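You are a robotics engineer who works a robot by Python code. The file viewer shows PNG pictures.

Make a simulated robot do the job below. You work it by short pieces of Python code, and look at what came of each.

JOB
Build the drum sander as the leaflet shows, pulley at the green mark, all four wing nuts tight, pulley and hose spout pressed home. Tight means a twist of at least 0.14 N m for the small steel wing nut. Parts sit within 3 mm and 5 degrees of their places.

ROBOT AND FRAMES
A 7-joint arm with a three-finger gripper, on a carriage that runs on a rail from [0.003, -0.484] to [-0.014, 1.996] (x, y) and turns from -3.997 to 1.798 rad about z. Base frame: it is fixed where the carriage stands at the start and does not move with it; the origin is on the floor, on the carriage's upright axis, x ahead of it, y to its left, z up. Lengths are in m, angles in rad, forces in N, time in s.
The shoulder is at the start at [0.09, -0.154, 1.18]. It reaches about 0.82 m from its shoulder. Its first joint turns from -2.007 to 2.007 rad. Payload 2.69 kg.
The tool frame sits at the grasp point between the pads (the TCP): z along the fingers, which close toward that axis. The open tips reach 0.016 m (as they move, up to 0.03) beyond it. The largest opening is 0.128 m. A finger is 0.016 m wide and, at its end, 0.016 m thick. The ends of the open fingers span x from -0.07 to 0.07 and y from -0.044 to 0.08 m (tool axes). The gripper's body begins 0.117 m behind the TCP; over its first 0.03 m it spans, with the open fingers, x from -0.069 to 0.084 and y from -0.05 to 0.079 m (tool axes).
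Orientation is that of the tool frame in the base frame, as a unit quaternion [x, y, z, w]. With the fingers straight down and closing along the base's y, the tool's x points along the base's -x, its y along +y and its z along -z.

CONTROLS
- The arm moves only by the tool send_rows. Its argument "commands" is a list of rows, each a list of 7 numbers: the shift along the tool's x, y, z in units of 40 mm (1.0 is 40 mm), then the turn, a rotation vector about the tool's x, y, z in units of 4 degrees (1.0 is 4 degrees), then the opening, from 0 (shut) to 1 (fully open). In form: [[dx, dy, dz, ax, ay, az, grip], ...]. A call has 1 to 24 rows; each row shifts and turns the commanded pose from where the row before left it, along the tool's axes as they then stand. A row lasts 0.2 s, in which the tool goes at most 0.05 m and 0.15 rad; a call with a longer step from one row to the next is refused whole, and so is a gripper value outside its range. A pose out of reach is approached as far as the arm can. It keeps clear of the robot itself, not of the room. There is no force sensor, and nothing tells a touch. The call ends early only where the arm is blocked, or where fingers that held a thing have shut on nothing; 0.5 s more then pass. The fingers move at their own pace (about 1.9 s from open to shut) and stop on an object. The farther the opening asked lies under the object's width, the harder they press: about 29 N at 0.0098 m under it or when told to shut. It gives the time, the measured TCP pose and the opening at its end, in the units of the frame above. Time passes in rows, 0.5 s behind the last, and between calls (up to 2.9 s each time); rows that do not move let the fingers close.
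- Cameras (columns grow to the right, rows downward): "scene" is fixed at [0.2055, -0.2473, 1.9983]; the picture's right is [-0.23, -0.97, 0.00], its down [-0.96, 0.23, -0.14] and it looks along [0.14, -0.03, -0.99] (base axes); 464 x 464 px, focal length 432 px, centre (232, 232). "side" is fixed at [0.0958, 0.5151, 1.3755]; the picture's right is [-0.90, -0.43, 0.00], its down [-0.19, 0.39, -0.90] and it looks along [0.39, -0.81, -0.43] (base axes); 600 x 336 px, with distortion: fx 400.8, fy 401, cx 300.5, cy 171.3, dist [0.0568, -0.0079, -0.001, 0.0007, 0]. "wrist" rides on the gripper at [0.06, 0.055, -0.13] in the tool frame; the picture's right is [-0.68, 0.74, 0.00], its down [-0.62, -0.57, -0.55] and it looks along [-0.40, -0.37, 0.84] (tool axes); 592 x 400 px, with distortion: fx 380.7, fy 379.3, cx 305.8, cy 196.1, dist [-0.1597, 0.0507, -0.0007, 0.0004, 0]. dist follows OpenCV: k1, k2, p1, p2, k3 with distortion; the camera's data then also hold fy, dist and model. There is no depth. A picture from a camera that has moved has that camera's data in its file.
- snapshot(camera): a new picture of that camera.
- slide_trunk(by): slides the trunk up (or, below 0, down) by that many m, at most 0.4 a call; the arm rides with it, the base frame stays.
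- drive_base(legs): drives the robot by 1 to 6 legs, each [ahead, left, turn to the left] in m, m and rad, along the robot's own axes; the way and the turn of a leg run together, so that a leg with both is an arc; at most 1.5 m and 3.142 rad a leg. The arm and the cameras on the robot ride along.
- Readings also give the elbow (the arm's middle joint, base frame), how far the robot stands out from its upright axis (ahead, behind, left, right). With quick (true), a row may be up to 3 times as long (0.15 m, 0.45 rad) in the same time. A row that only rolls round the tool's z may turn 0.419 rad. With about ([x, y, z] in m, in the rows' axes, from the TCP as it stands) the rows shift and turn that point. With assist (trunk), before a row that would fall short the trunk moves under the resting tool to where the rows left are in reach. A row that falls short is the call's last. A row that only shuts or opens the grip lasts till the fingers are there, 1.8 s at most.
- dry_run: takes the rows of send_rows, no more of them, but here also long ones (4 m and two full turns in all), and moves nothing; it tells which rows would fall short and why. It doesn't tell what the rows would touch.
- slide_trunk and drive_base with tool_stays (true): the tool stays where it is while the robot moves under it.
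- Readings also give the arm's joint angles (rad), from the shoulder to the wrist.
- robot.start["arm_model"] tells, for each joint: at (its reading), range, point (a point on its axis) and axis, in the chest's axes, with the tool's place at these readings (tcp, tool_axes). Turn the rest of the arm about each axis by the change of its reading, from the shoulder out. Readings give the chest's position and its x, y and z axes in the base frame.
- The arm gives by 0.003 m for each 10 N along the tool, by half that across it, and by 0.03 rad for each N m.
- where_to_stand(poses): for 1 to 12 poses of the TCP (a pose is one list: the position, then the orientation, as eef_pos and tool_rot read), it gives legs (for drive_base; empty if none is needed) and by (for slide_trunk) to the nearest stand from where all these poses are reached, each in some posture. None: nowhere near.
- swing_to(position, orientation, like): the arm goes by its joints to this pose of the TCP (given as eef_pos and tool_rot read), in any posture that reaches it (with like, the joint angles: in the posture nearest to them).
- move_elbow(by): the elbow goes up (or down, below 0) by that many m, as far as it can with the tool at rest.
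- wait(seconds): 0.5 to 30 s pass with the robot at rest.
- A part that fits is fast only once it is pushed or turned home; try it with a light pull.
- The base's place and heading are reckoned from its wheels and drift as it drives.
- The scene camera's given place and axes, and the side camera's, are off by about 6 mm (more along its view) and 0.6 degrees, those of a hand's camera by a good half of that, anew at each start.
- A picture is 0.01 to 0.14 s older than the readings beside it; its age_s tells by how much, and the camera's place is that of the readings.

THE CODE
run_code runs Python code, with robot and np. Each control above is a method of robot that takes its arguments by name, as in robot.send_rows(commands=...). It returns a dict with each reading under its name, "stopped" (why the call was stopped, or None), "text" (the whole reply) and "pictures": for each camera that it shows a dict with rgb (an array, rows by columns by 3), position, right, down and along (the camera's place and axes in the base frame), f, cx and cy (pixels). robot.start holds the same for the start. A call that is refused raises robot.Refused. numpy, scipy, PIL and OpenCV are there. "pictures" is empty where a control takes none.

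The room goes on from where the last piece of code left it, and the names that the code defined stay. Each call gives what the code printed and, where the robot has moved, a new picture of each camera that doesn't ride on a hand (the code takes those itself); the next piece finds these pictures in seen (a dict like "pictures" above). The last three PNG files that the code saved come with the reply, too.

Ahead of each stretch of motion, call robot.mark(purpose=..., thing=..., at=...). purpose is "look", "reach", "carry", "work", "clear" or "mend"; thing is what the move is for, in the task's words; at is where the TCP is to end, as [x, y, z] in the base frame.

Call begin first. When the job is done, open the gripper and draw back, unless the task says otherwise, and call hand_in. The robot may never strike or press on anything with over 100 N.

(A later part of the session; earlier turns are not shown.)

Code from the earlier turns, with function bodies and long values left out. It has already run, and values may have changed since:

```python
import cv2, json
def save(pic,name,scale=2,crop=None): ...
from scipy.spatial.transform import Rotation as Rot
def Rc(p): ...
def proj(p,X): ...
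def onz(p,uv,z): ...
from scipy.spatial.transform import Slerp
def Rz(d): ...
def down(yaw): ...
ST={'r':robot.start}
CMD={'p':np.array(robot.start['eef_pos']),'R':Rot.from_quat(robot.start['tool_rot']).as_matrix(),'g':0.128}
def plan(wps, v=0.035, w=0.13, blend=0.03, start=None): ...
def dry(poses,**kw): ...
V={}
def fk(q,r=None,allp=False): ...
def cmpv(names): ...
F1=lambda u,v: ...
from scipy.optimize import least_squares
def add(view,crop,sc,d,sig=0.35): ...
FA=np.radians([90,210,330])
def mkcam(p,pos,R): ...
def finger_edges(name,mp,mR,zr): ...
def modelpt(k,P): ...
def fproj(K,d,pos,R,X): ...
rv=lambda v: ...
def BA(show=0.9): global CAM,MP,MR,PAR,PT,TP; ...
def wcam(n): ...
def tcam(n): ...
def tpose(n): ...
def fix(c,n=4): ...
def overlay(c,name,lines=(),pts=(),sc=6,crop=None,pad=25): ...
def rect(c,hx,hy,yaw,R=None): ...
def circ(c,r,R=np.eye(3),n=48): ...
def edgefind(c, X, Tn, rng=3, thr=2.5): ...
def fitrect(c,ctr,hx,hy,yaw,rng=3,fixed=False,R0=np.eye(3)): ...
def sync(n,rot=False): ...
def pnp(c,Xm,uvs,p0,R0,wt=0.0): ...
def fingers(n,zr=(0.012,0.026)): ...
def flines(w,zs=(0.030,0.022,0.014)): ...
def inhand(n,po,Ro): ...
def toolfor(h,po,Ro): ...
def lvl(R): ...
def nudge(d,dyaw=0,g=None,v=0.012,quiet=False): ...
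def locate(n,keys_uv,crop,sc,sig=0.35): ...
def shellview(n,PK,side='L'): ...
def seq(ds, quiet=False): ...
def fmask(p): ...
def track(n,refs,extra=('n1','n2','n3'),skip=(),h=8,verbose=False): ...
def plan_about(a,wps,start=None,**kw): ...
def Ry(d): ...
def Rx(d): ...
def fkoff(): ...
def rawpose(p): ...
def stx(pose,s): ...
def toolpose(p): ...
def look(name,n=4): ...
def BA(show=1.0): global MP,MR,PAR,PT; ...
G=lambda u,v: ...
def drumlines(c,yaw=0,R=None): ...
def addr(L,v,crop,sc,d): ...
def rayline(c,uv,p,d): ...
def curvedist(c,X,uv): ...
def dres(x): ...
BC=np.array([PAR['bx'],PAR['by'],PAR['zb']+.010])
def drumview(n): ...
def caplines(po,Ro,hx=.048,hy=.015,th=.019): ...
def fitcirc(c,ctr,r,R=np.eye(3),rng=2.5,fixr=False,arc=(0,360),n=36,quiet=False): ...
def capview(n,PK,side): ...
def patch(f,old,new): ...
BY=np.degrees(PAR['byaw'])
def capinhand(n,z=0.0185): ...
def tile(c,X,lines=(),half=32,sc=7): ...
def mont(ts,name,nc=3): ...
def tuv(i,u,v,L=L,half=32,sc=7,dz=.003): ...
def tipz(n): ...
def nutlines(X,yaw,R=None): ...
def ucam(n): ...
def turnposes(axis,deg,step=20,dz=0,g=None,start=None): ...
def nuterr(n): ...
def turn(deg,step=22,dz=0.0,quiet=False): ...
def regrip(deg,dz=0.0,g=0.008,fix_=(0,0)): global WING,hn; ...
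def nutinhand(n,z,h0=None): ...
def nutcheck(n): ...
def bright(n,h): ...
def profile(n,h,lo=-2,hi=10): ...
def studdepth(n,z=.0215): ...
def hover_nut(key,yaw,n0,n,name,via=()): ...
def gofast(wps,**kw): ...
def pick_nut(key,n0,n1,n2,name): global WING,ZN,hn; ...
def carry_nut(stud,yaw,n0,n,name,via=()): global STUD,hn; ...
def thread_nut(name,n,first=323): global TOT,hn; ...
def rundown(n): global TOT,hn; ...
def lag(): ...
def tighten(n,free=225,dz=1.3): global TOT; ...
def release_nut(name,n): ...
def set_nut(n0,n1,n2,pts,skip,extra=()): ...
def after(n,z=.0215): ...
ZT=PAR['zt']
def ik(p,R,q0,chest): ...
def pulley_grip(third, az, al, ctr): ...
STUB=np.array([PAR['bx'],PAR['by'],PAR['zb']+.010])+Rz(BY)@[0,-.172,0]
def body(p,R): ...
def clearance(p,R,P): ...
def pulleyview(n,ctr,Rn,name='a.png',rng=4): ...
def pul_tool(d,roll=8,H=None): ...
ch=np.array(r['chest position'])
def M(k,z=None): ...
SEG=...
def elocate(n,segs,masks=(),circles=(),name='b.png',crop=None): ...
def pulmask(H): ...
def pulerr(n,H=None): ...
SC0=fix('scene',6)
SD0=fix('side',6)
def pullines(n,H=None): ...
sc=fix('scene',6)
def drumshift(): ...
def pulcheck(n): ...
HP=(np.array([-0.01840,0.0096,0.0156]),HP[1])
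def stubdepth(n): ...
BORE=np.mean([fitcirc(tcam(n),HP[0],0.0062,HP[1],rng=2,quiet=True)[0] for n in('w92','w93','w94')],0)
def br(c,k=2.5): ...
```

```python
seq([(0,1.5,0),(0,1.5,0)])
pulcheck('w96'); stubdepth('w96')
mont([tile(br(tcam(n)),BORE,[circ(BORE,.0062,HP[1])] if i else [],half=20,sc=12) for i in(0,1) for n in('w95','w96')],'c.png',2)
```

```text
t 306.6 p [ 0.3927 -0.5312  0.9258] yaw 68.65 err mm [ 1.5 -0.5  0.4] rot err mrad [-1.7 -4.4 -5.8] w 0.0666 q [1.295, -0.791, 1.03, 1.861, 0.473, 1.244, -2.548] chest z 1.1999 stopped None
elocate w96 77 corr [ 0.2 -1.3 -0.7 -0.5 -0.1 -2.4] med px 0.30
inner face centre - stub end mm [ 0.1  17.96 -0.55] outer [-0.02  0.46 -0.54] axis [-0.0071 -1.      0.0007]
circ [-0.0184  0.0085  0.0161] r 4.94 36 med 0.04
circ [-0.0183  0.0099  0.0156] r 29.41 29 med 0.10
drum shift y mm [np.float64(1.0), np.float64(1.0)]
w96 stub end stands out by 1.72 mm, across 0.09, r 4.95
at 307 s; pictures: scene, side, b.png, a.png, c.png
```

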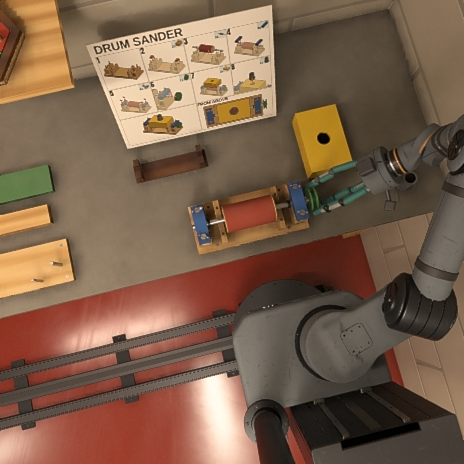

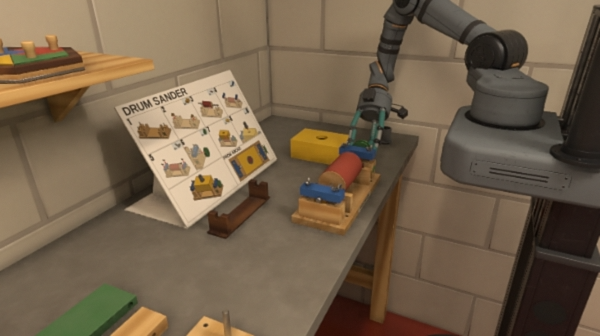

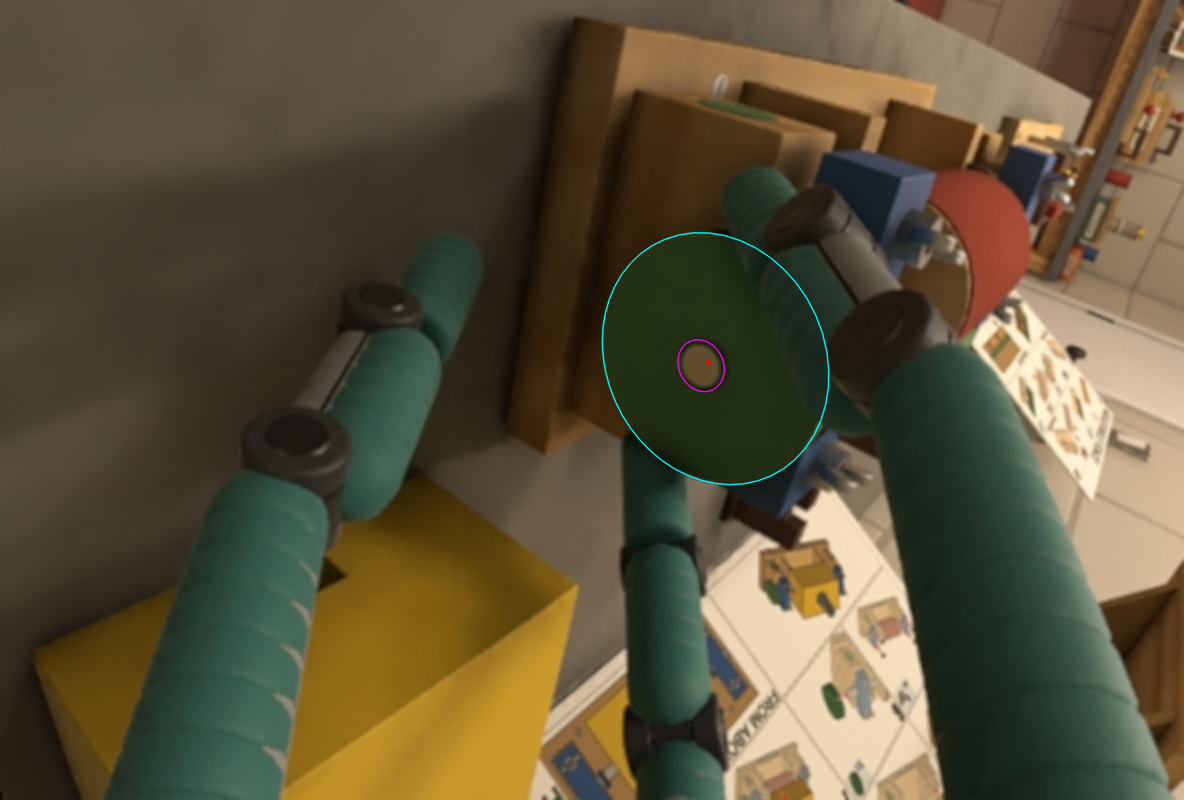

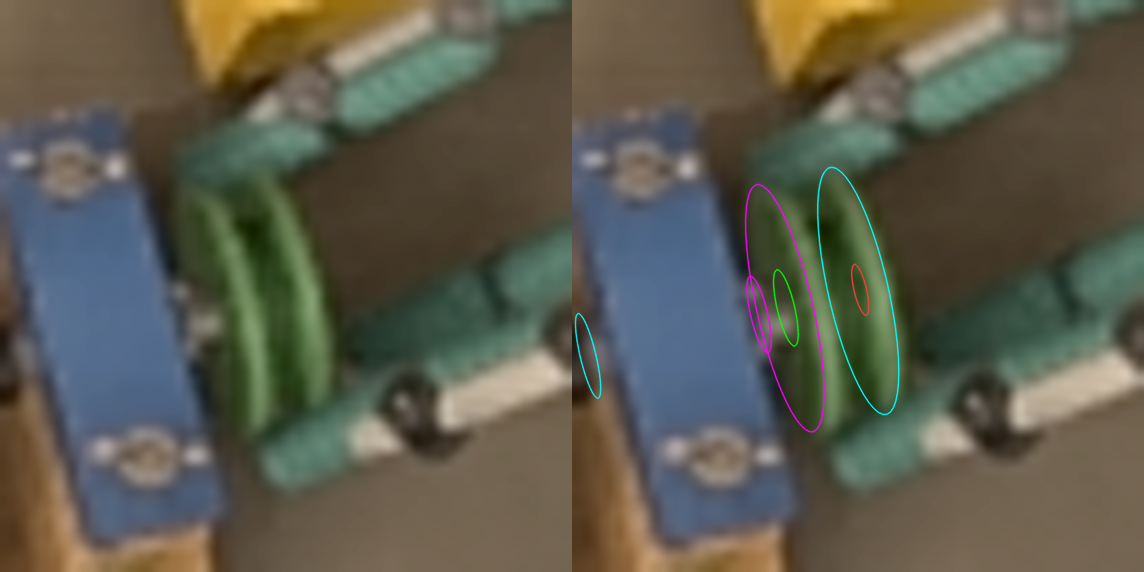

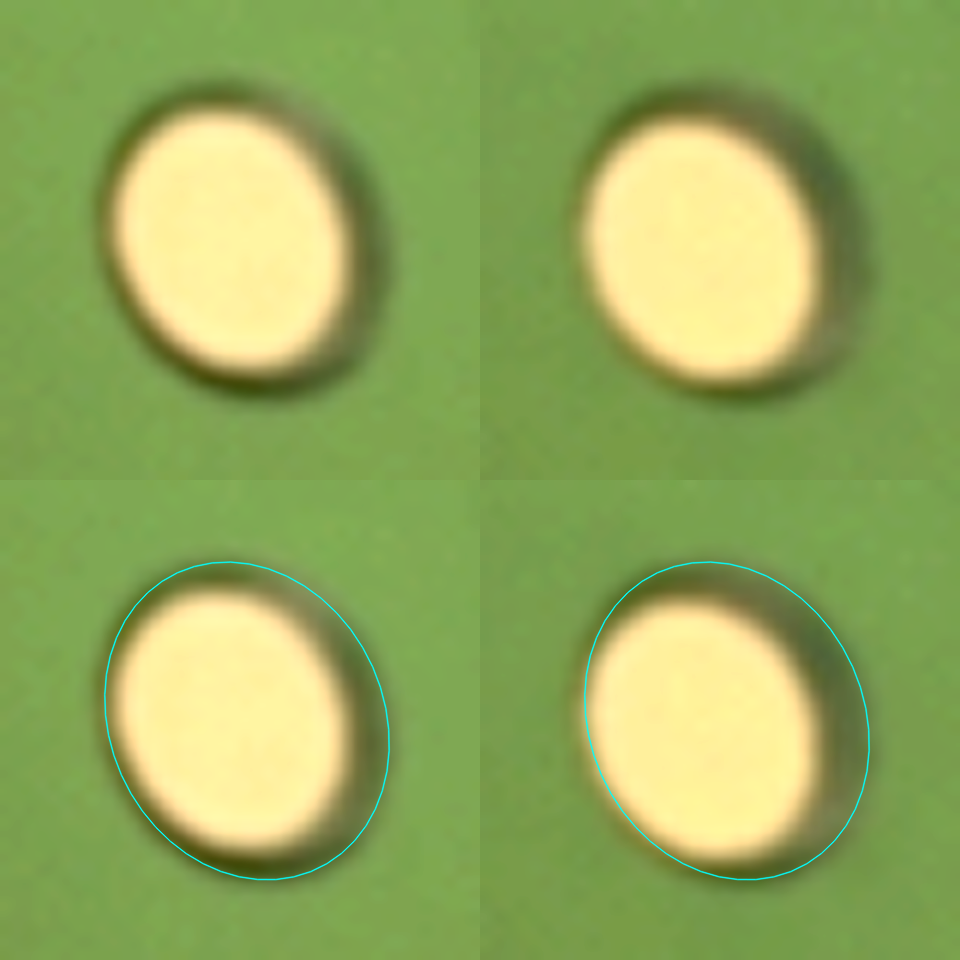

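```python
seq([(0,1.5,0),(0,1.5,0)])
pulcheck('w97'); stubdepth('w97')
mont([tile(br(tcam(n)),BORE,[circ(BORE,.0062,HP[1])] if i else [],half=20,sc=12) for i in(0,1) for n in('w96','w97')],'c.png',2)
```

```text
t 307.1 p [ 0.3928 -0.5312  0.926 ] yaw 68.65 err mm [ 1.6 -3.5  0.6] rot err mrad [-1.7 -4.4 -5.8] w 0.0666 q [1.293, -0.792, 1.028, 1.862, 0.475, 1.241, -2.548] chest z 1.199 stopped None
elocate w97 77 corr [-0.  -1.  -0.7  0.1  0.3 -2.9] med px 0.30
inner face centre - stub end mm [ 0.17 18.52 -0.7 ] outer [ 0.05  1.02 -0.69] axis [-0.0067 -1.      0.0011]
circ [-0.0184  0.0084  0.0161] r 4.98 36 med 0.01
circ [-0.0183  0.0098  0.0156] r 29.38 31 med 0.10
drum shift y mm [np.float64(1.0), np.float64(1.1)]
w97 stub end stands out by 1.92 mm, across 0.00, r 4.97
at 307 s; pictures: scene, side, b.png, a.png, c.png
```

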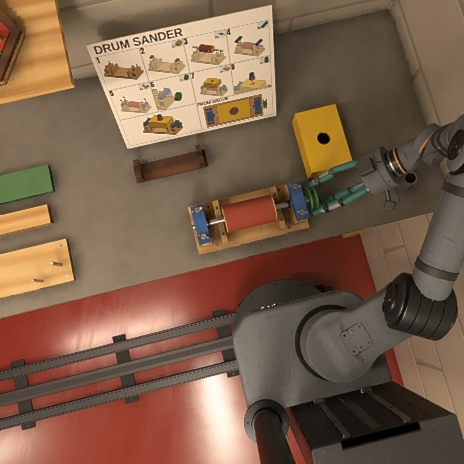

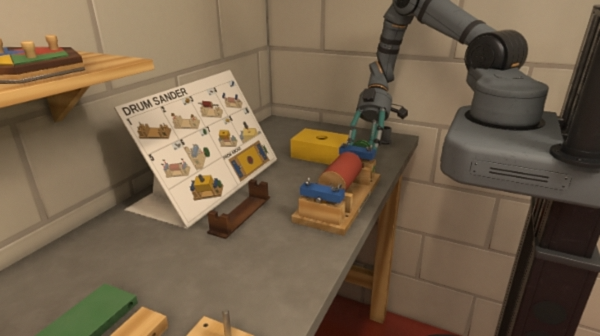

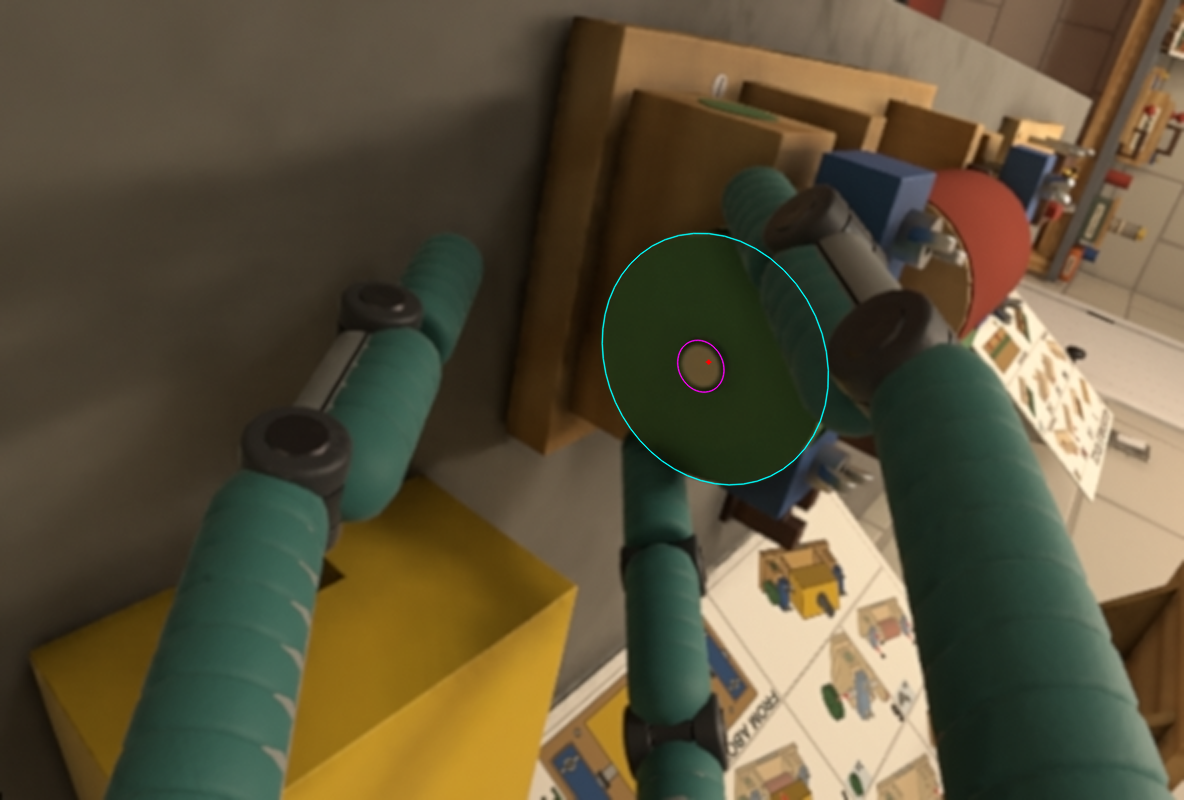

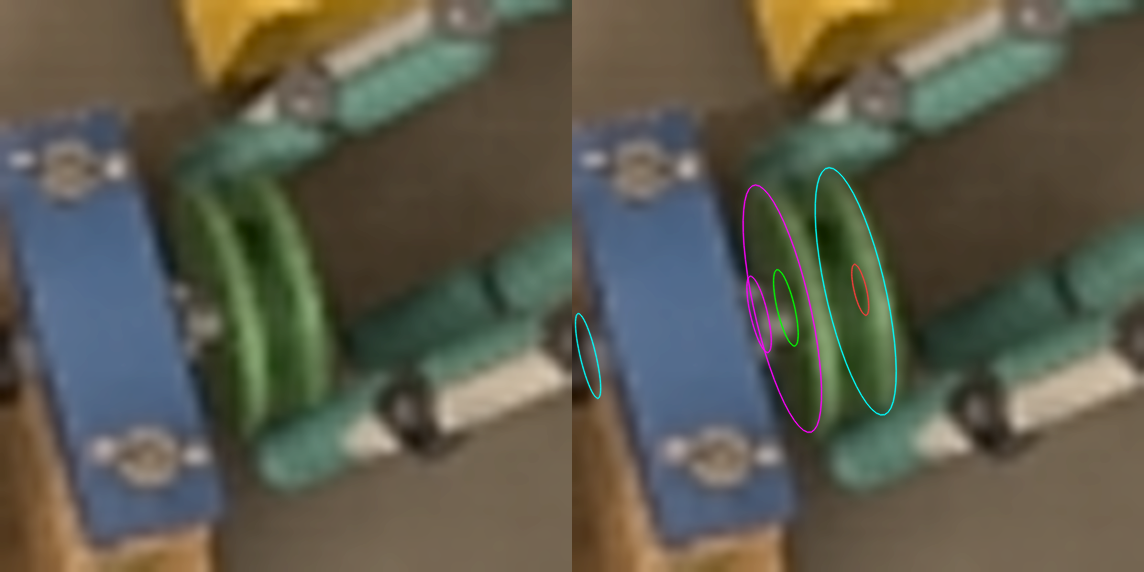

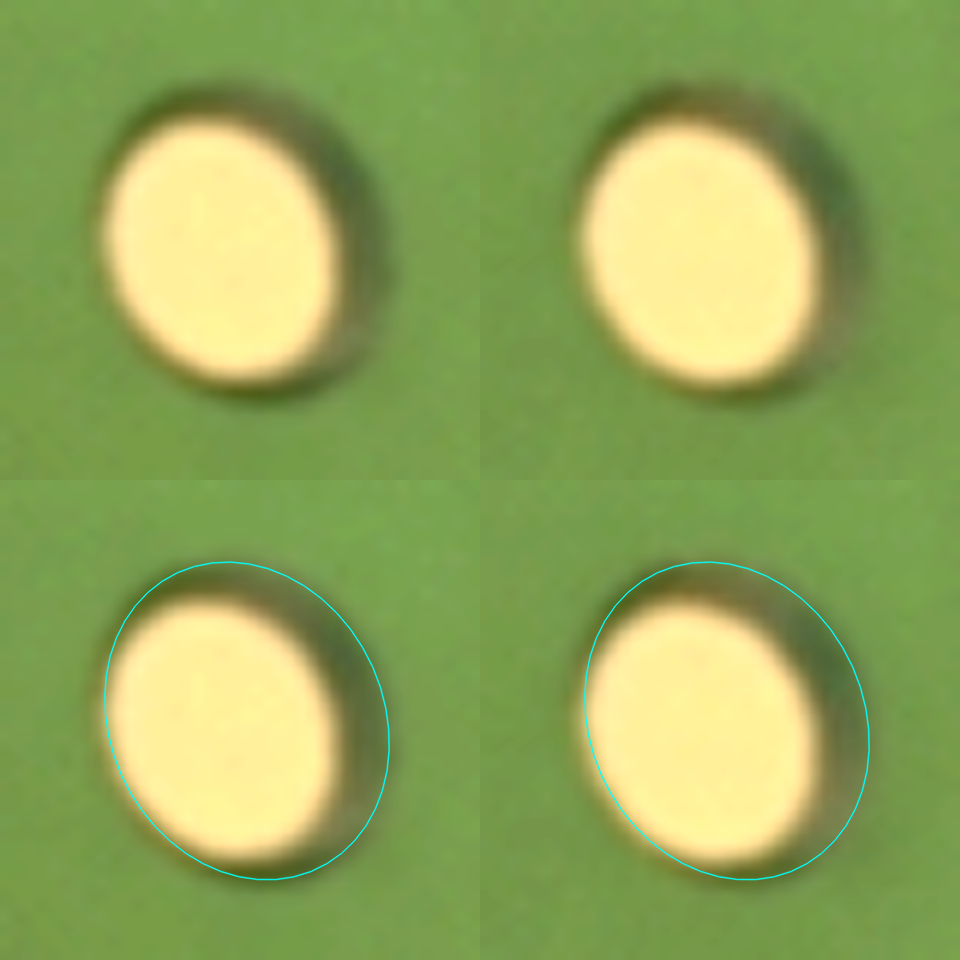

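```python
seq([(0,-3.5,0),(0,-3.5,0),(0,-2,0)])
pulcheck('w98'); stubdepth('w98')
mont([tile(br(tcam(n)),BORE,[circ(BORE,.0062,HP[1])] if i else [],half=20,sc=12) for i in(0,1) for n in('w97','w98')],'c.png',2)
```

```text
t 308.2 p [ 0.3928 -0.5328  0.9252] yaw 68.65 err mm [ 1.6  3.9 -0.2] rot err mrad [-2.6 -2.8 -5. ] w 0.0666 q [1.293, -0.782, 1.031, 1.854, 0.461, 1.25, -2.546] chest z 1.1997 stopped None
elocate w98 77 corr [ 0.  -0.9 -0.5  0.7 -0.2 -3. ] med px 0.28
inner face centre - stub end mm [ 0.01 16.81 -0.76] outer [-0.11 -0.69 -0.74] axis [-0.0071 -1.      0.001 ]
circ [-0.0185  0.0084  0.016 ] r 4.98 36 med 0.00
circ [-0.0183  0.0098  0.0156] r 29.42 28 med 0.10
drum shift y mm [np.float64(-0.5), np.float64(-0.6)]
w98 stub end stands out by 1.92 mm, across 0.03, r 4.98
at 308 s; pictures: scene, side, b.png, a.png, c.png
```

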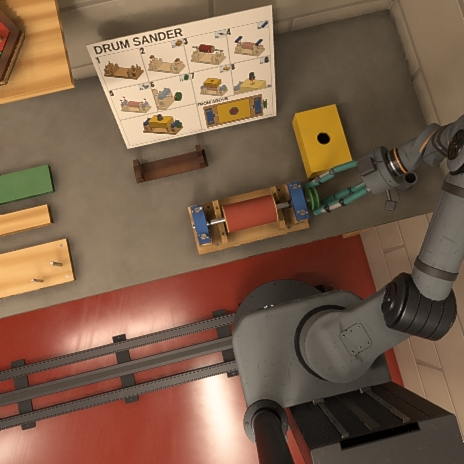

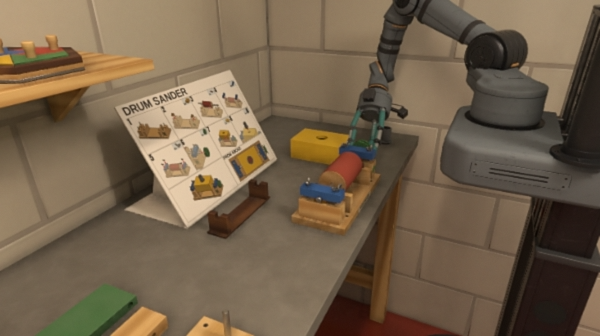

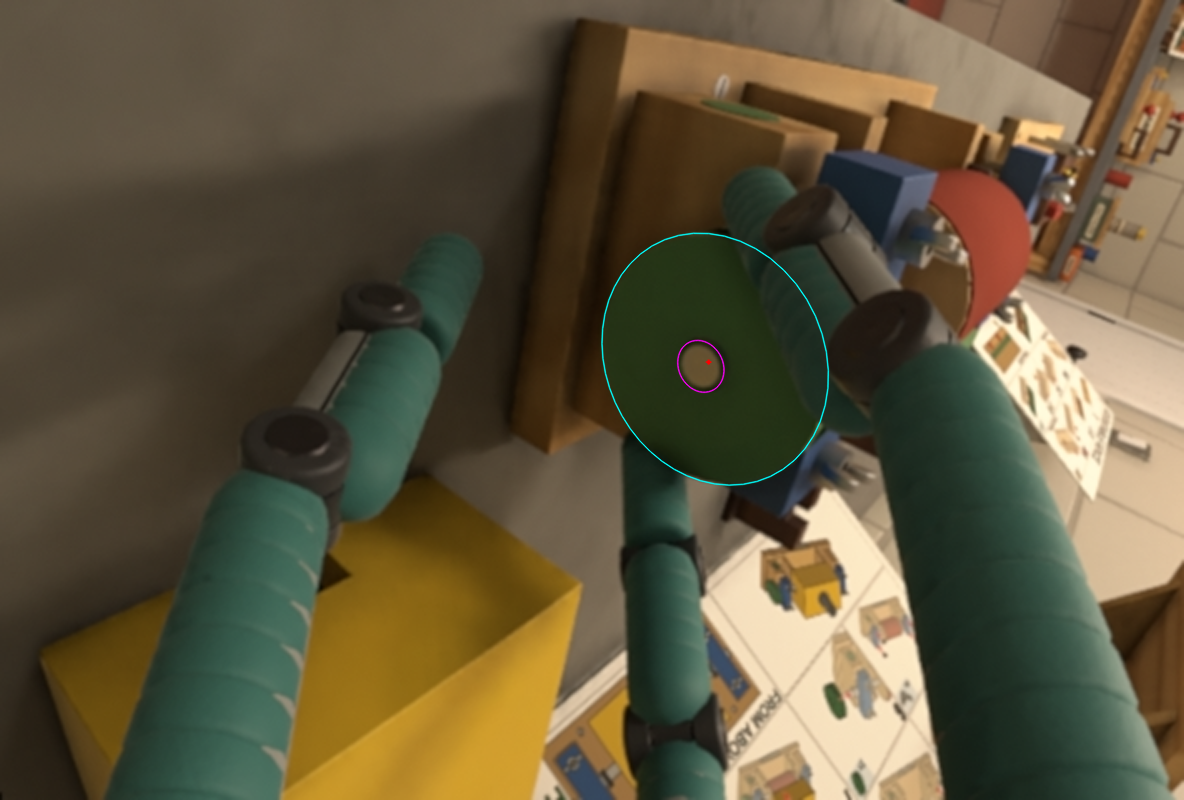

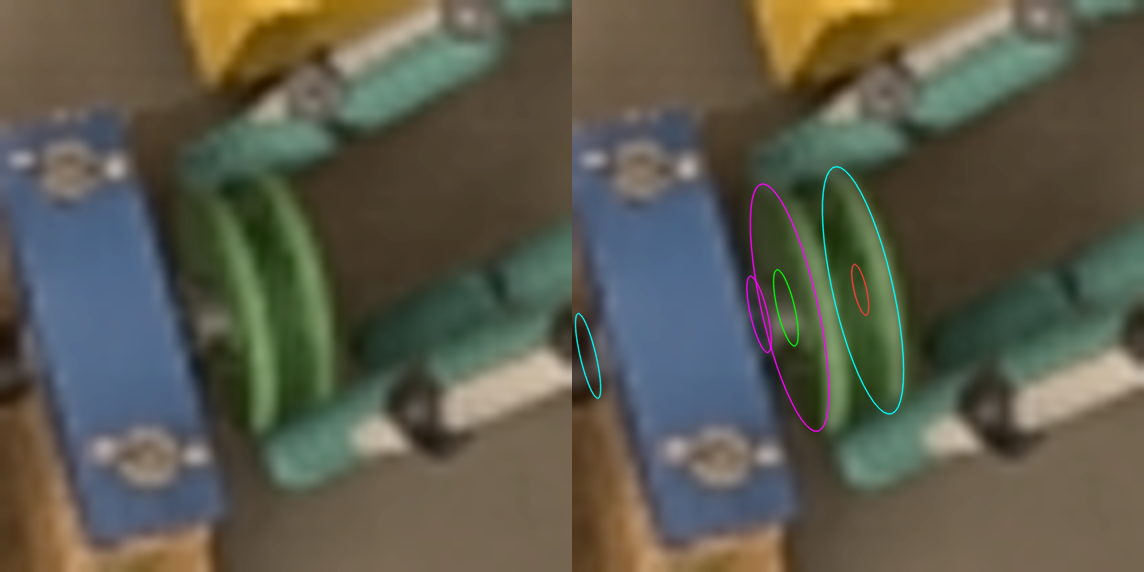

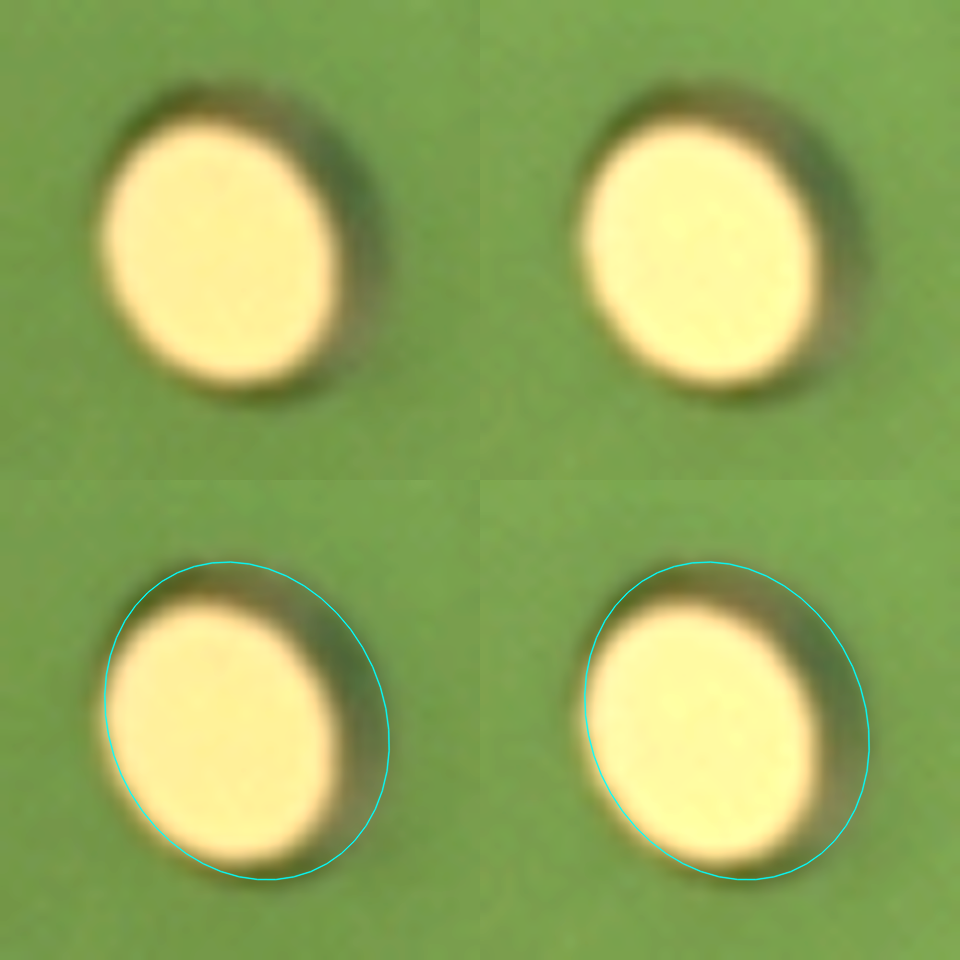

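```python
HD=dict(c=np.array([0.5432,-0.5757,0.920]),yaw=0.9,hx=0.083,hy=0.0555,r=0.0155)
def hoodsegs(c,R,hx,hy,h):
    T=[c+R@[sx*hx,sy*hy,0] for sx,sy in((1,1),(1,-1),(-1,-1),(-1,1))]; Bm=[t-h*R[:,2] for t in T]
    return T,Bm
def hoodlines(c,R,H=None):
    H=H or HD; T,Bm=hoodsegs(c,R,H['hx'],H['hy'],H['c'][2]-ZT)
    dens=lambda L:np.vstack([np.linspace(a,b,12) for a,b in zip(L,L[1:])])
    return [dens(T+T[:1]),dens(Bm+Bm[:1]),circ(c,H['r'],R)]+[dens([a,b]) for a,b in zip(T,Bm)]
L=hoodlines(HD['c'],Rz(HD['yaw']))
overlay(wcam('w91'),'a.png',L,sc=3,crop=(0,150,360,400))
overlay(fix('scene'),'b.png',L,sc=8)
print([n for n in V if n in CAM or n in TP])
for n in V:
    try:
        c=wcam(n); Y=(HD['c']-c['position'])@Rc(c)
        if Y[2]>0 and abs(Y[0]/Y[2])<.85 and abs(Y[1]/Y[2])<.55: print(n,proj(c,HD['c']).round(),c['position'].round(2),end='; ')
    except Exception as e: pass
```

```text
b.png crop (266, 78, 378, 203) sc 8
['w0', 'w1', 'w2', 'w6', 'w12', 'w17', 'w18', 'w22', 'w24', 'w30', 'w31', 'w32', 'w33', 'w34', 'w37', 'w38', 'w39', 'w40', 'w41', 'w45', 'w46', 'w47', 'w48', 'w51', 'w61', 'w62', 'w63', 'w70', 'w71', 'w72', 'w79', 'w80', 'w81', 'w86', 'w91', 'w92', 'w93', 'w94', 'w95', 'w96', 'w97', 'w98']
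w0 [343. 282.] [ 0.16 -0.31  1.36]; w1 [188. 357.] [ 0.38 -0.12  1.21]; w17 [122. 209.] [ 0.39 -0.1   1.15]; w30 [337. 320.] [ 0.33 -0.41  1.13]; w31 [333. 319.] [ 0.33 -0.41  1.13]; w32 [333. 325.] [ 0.33 -0.42  1.12]; w33 [333. 345.] [ 0.33 -0.41  1.1 ]; w34 [333. 345.] [ 0.33 -0.41  1.1 ]; w85 [543.  22.] [ 0.38 -0.55  1.18]; w91 [221. 364.] [ 0.33 -0.69  1.03];
at 308 s; pictures: a.png, b.png
```

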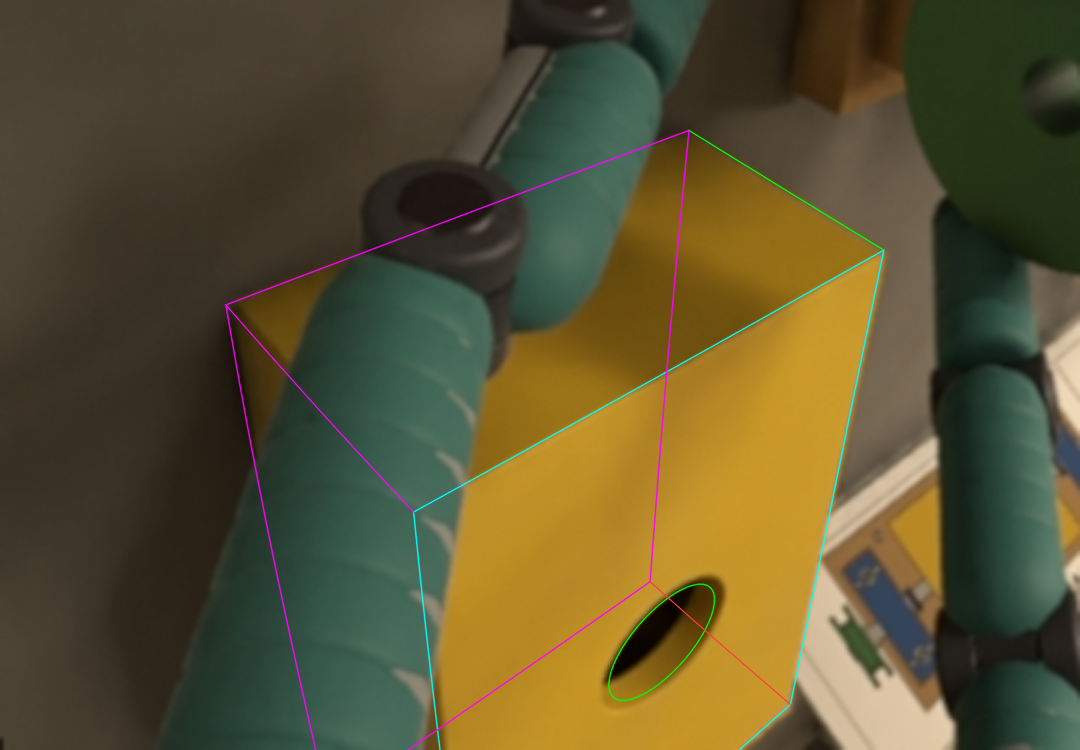

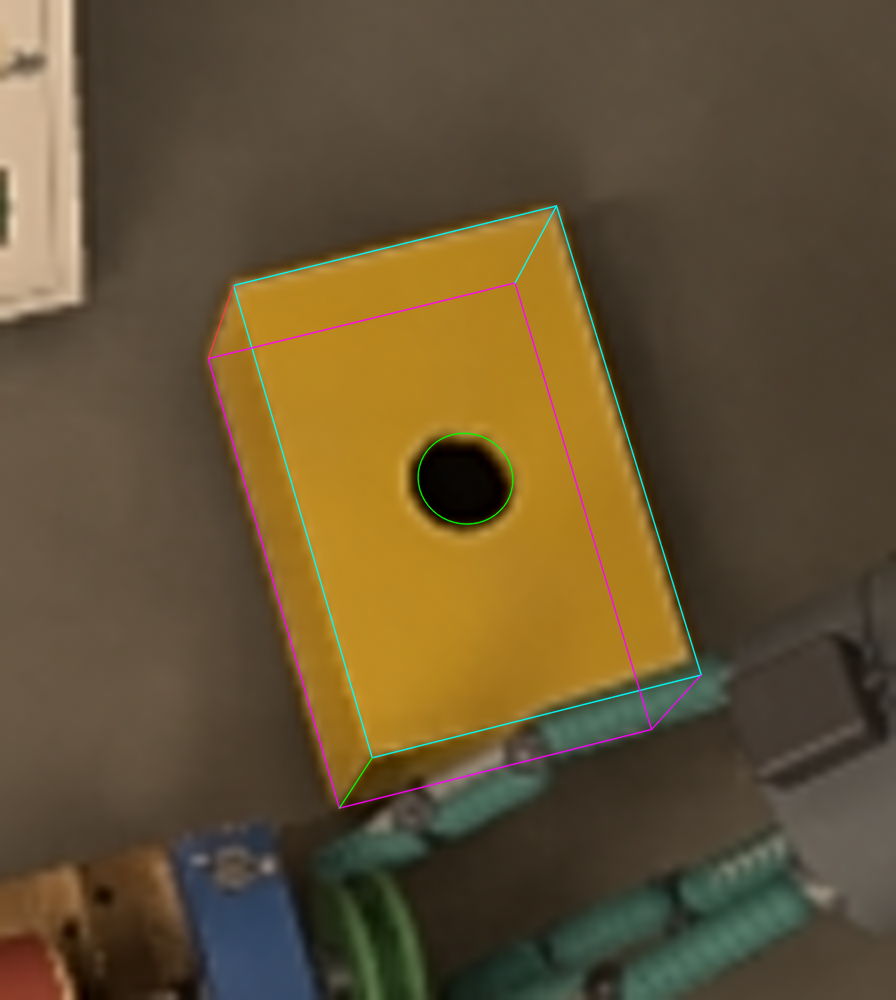

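```python
def hoodsamples(c,R,hx,hy,h,r_,cam):
    T,Bm=hoodsegs(c,R,hx,hy,h);S=[];o=cam['position']
    nrm=[R[:,0],-R[:,1],-R[:,0],R[:,1]]; vis=[(o-T[i])@nrm[i]>0.004 for i in range(4)]
    for i in range(4):
        j=(i+1)%4
        for a,b,k,ok in((T[i],T[j],16,True),(T[i],Bm[i],6,vis[i] or vis[i-1]),(Bm[i],Bm[j],6,vis[i])):
            S+=[(a+(b-a)*t,(b-a)/np.linalg.norm(b-a),ok) for t in np.linspace(0,1,k+2)[1:-1]]
    S+=[(c+R@[r_*np.cos(a),r_*np.sin(a),0],R@[-np.sin(a),np.cos(a),0],True) for a in np.linspace(0,2*np.pi,20,endpoint=False)]
    return S
def isyellow(cam,u):
    p=cam['rgb'][int(round(u[1])),int(round(u[0]))].astype(float); return p[0]>50 and p[2]<0.33*p[0] and .6<p[1]/p[0]<.86
def hoodobs(cam,S,m,rng):
    I=[];U=[];N=[];h,w=cam['rgb'].shape[:2]
    for i,(P,T,ok) in enumerate(S):
        Y=(P-cam['position'])@Rc(cam)
        if not ok or Y[2]<.03 or abs(Y[0]/Y[2])>1 or abs(Y[1]/Y[2])>.7: continue
        u=proj(cam,P);ui=u.round().astype(int)
        if not(rng+4<ui[0]<w-rng-5 and rng+4<ui[1]<h-rng-5) or (m is not None and m[ui[1],ui[0]]): continue
        e=edgefind(cam,P,T,rng)
        if e is None: continue
        t=proj(cam,P+1e-4*T)-u;t/=np.linalg.norm(t);nn=np.array([-t[1],t[0]])
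        if not(isyellow(cam,e+2.5*nn) or isyellow(cam,e-2.5*nn)): continue
        I.append(i);U.append(e);N.append(nn)
    return I,np.array(U),np.array(N)
cams=[(dict(wcam(n)),fmask(V[n])) for n in('w91','w92','w97','w86','w30','w33','w17')]+[(dict(SC0),None),(dict(SD0),None)]
x=np.r_[HD['c'],HD['yaw']/57.3*.1,HD['hx'],HD['hy'],0.017]
sm=lambda x,cam:hoodsamples(x[:3],Rz(x[3]*573),x[4],x[5],x[2]-ZT,x[6],cam)
for it in range(2):
    OBS=[hoodobs(cam,sm(x,cam),m,3 if it==0 else 2) for cam,m in cams]
    def f_(x):
        o=[]
        for (cam,m),(I,U,N) in zip(cams,OBS):
            if I: S=sm(x,cam); o.append(((np.atleast_2d(proj(cam,np.array([S[i][0] for i in I])))-U)*N).sum(1))
        return np.concatenate(o)
    so=least_squares(f_,x,x_scale=.001,loss='soft_l1',f_scale=.4);x=so.x; print((1000*x).round(1),'yaw',x[3]*573,[len(o[0]) for o in OBS],np.median(abs(so.fun)))
HD=dict(c=x[:3].copy(),yaw=x[3]*573,hx=x[4],hy=x[5],r=x[6])
L=hoodlines(HD['c'],Rz(HD['yaw']))+[circ(HD['c']-[0,0,.008],HD['r'])]
overlay(wcam('w91'),'a.png',L,sc=4,crop=(60,170,340,400)); overlay(wcam('w30'),'b.png',L,sc=4)
save(V['w91'],'c.png',6,(255,215,480,400))
```

```text
[ 543.4 -575.2  920.1    1.    83.1   55.3   17.5] yaw 0.5875264126517593 [58, 28, 32, 18, 58, 64, 86, 107, 96] 0.1908336145563537
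[ 543.3 -575.2  920.1    0.9   83.1   55.2   17.5] yaw 0.5039310173634927 [62, 30, 33, 18, 58, 62, 91, 104, 89] 0.18140471467482205
b.png crop (197, 161, 466, 400) sc 4
at 308 s; pictures: a.png, b.png, c.png
```

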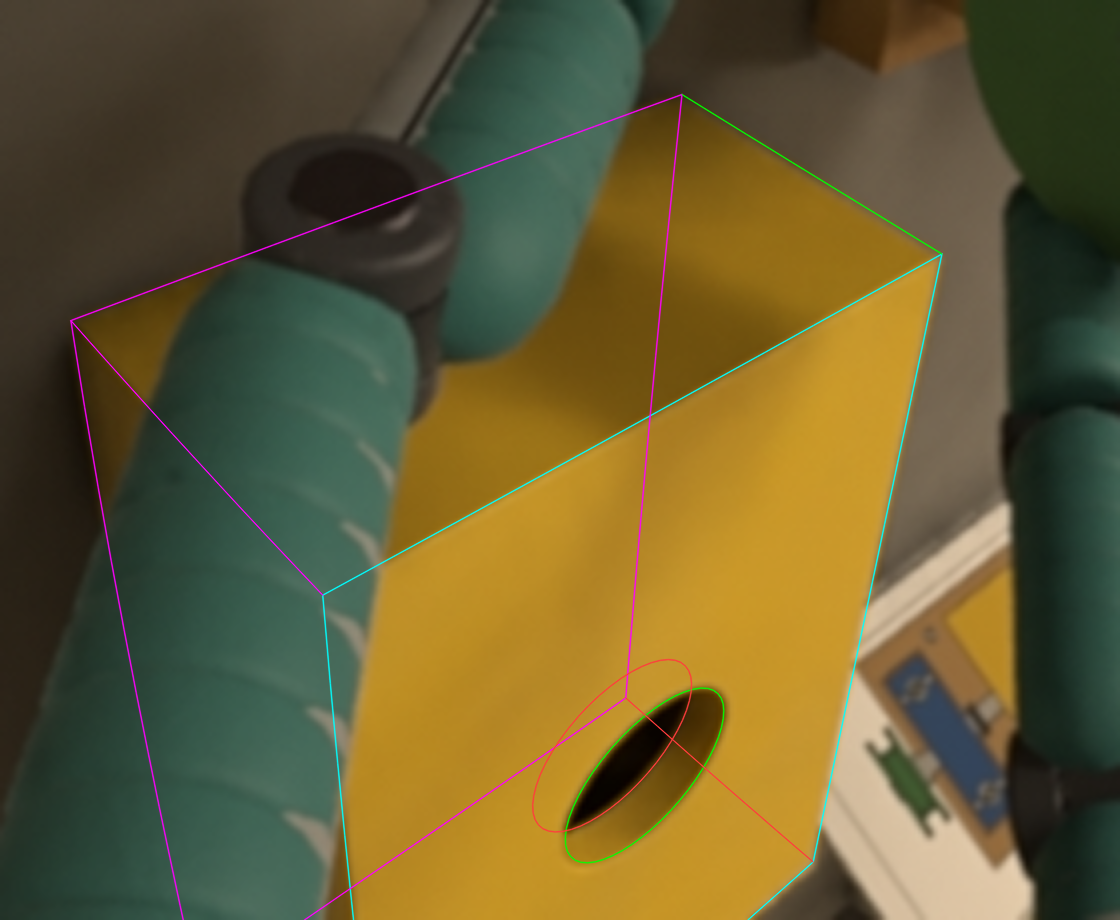

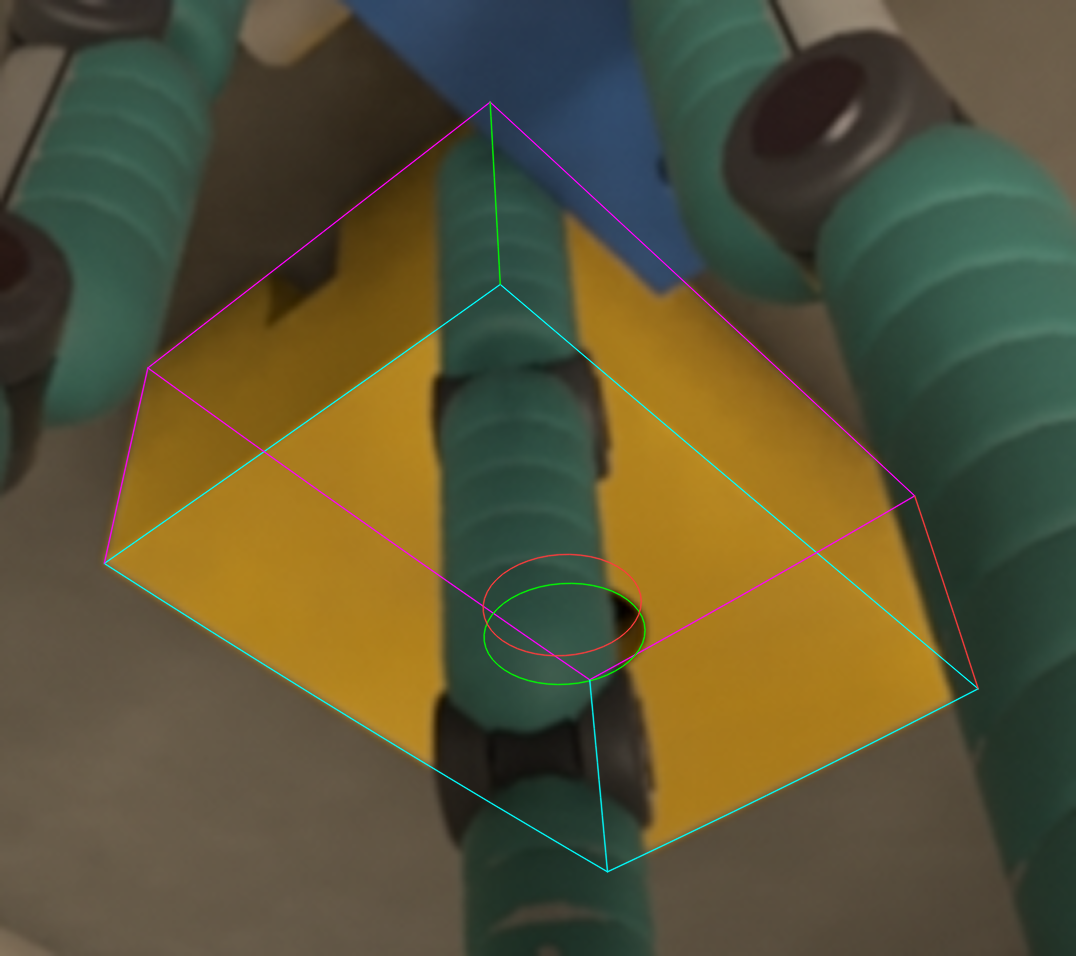

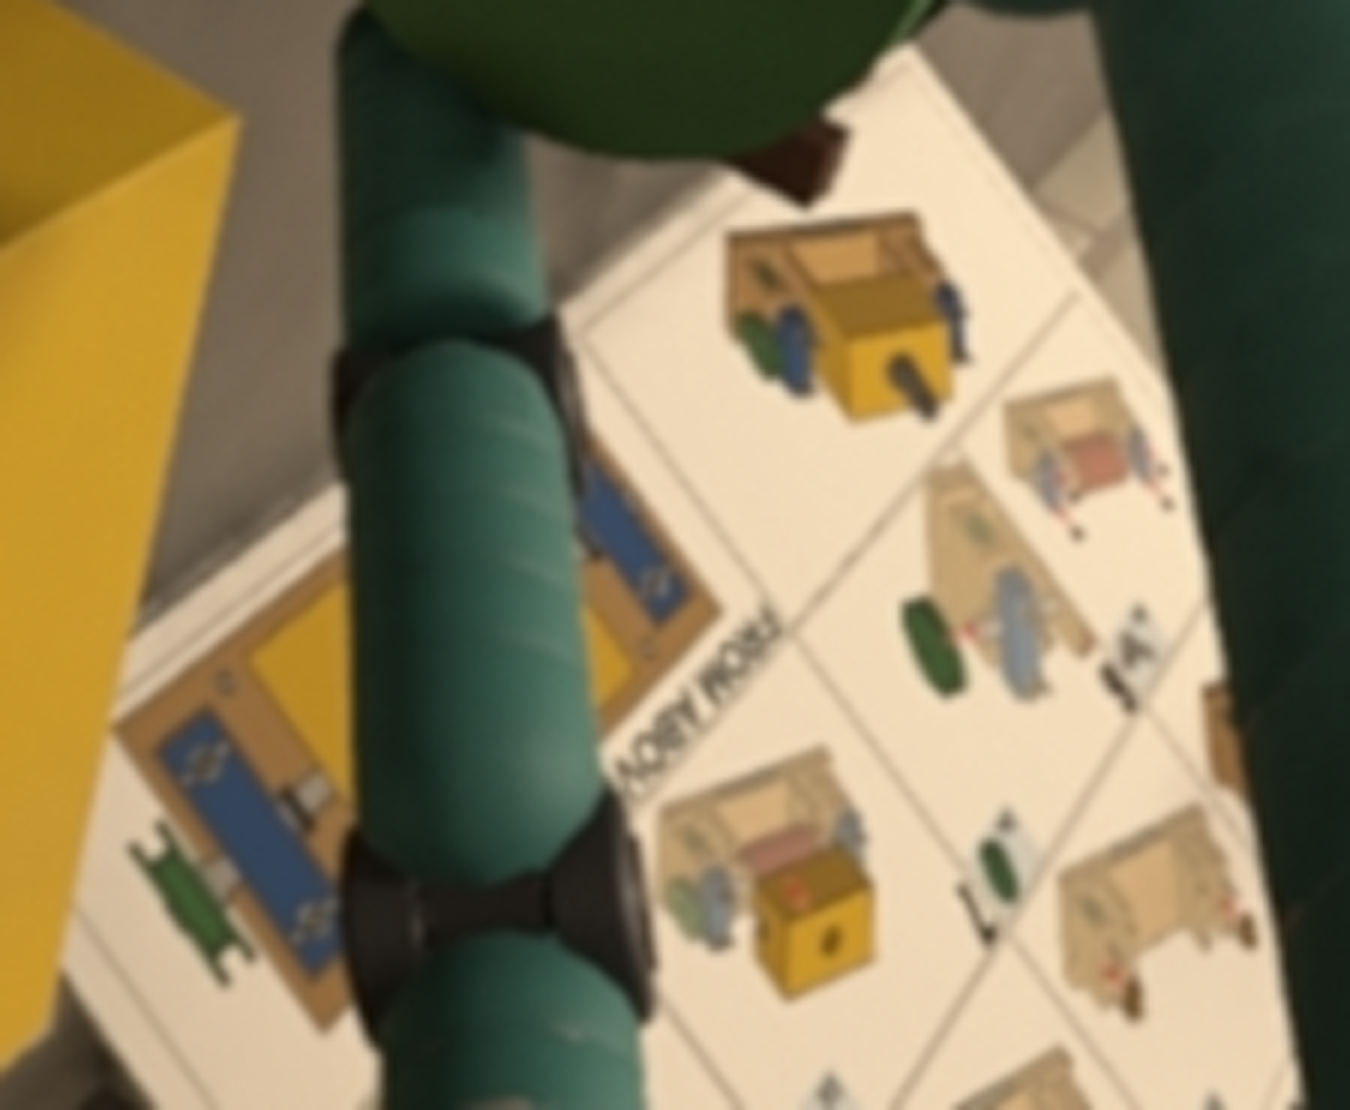

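```python
HH=HD['c'][2]-ZT
hp=HD['c']+Rz(HD['yaw'])@[0,-.0453,.016]; hR=down(HD['yaw'])
HPL=np.array([BC[0],BC[1],0.9218+HH]); print(BC,HPL)
Hh=(hR.T@(HD['c']-hp),hR.T@Rz(HD['yaw']))
def fingerpts(p,R,g):
    o=[]
    for a in FA:
        for z,dr,r_ in[(0.022,0,.008),(0.008,0,.008),(-0.009,0.008,.014),(-0.03,.01,.014),(-0.06,0.011,.015)]:
            rho=g/2+.008+dr; o.append(np.r_[p+R@[rho*np.cos(a),rho*np.sin(a),z],r_])
    return np.array(o)
def dbox(P,c,R,h): L=np.abs((P[:,:3]-c)@R)-h; return (np.linalg.norm(np.maximum(L,0),axis=1)-P[:,3]).min()
def dcyl(P,c,ax,r_,h): d=P[:,:3]-c; a=d@ax; return (np.hypot(np.maximum(0,np.linalg.norm(d-np.outer(a,ax),axis=1)-r_),np.maximum(0,abs(a)-h))-P[:,3]).min()
st=(CMD['p']+[0,.0015,0],CMD['R'],0.080)
sl=Slerp([0,1],Rot.from_matrix([CMD['R'],hR]))
wps=[(st[0]+[0,-.032,.04],Rx(-14)@CMD['R'],0.080),(np.array([0.46,-0.605,0.998]),sl(.62).as_matrix(),0.077),(hp+[0,0,.035],hR,0.074)]
path=plan(wps,start=st)
q=np.array(ST['r']['joint angles'])
for p,R,g in path:
    P=fingerpts(p,R,g); q,e=ik(p,R,q,ch); J=np.array(fk(q,ST['r'],True)[2])
    print(p.round(3),'pulley %.0f hood %.0f table %.0f'%(1000*dcyl(P,STUB+[0,.009,0],np.array([0,1,0]),.0293,.009),1000*dbox(P,HD['c']-[0,0,HH/2],Rz(.5),[.083,.0552,HH/2]),1000*(P[:,2]-P[:,3]-ZT).min()),q.round(2),J[:,1].min().round(3))
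for dy in(90,-90):
    p2,R2h=toolfor(Hh,HPL,Rz(BY+dy)); qq=q.copy()
    pa=plan([(hp+[0,0,.125],None,None),(p2+[0,0,.065],R2h,None),(p2,None,None)],start=(hp,hR,.05))
    Q=[]
    for p,R,g in pa: qq,e=ik(p,R,qq,ch); Q.append(np.r_[qq,e])
    Q=np.array(Q); print(dy,p2,'\n',Q.min(0).round(2),'\n',Q.max(0).round(2))
dry(path)
```

```text
[ 0.3919 -0.3365  0.9313] [ 0.3919 -0.3365  0.9831]
[ 0.391 -0.542  0.934] pulley 3 hood 23 table 17 [ 1.3  -0.78  0.97  1.87  0.43  1.23 -2.49] -0.751
[ 0.391 -0.555  0.95 ] pulley 11 hood 28 table 35 [ 1.3  -0.8   0.86  1.92  0.39  1.17 -2.38] -0.744
[ 0.396 -0.568  0.965] pulley 25 hood 34 table 53 [ 1.29 -0.81  0.75  1.96  0.34  1.12 -2.24] -0.735
[ 0.407 -0.576  0.973] pulley 26 hood 33 table 63 [ 1.28 -0.8   0.7   1.97  0.35  1.07 -2.09] -0.732
[ 0.42  -0.583  0.979] pulley 29 hood 36 table 71 [ 1.25 -0.79  0.65  1.98  0.36  1.03 -1.94] -0.726
[ 0.433 -0.59   0.985] pulley 36 hood 40 table 79 [ 1.23 -0.78  0.61  1.99  0.35  0.98 -1.77] -0.719
[ 0.446 -0.597  0.991] pulley 47 hood 43 table 87 [ 1.19 -0.77  0.57  1.99  0.32  0.94 -1.59] -0.711
[ 0.461 -0.604  0.995] pulley 59 hood 41 table 93 [ 1.15 -0.74  0.54  1.98  0.28  0.89 -1.4 ] -0.701
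[ 0.48  -0.609  0.992] pulley 72 hood 33 table 93 [ 1.07 -0.72  0.54  1.96  0.19  0.84 -1.17] -0.682
[ 0.501 -0.613  0.985] pulley 89 hood 29 table 89 [ 0.99 -0.69  0.57  1.91  0.08  0.8  -0.92] -0.661
[ 0.522 -0.617  0.978] pulley 108 hood 26 table 86 [ 0.91 -0.65  0.61  1.85 -0.06  0.79 -0.67] -0.641
[ 0.537 -0.619  0.973] pulley 121 hood 24 table 83 [ 0.85 -0.62  0.64  1.8  -0.17  0.81 -0.52] -0.628
[ 0.544 -0.62   0.971] pulley 128 hood 21 table 82 [ 0.82 -0.6   0.66  1.77 -0.22  0.83 -0.44] -0.621
90 [ 0.4372 -0.3362  0.9991] 
 [ 0.59 -1.26  0.23  1.69 -0.31  0.71 -1.22  0.  ] 
 [ 0.83 -0.58  0.71  2.13 -0.18  1.15 -0.42  0.  ]
-90 [ 0.3467 -0.3367  0.9991] 
 [ 0.28 -1.26 -0.11  1.69 -0.31  0.49 -0.53  0.  ] 
 [ 0.83 -0.58  0.71  2.57 -0.12  1.14  2.26  0.  ]
every row is in reach
at 308 s; pictures: scene, side
```

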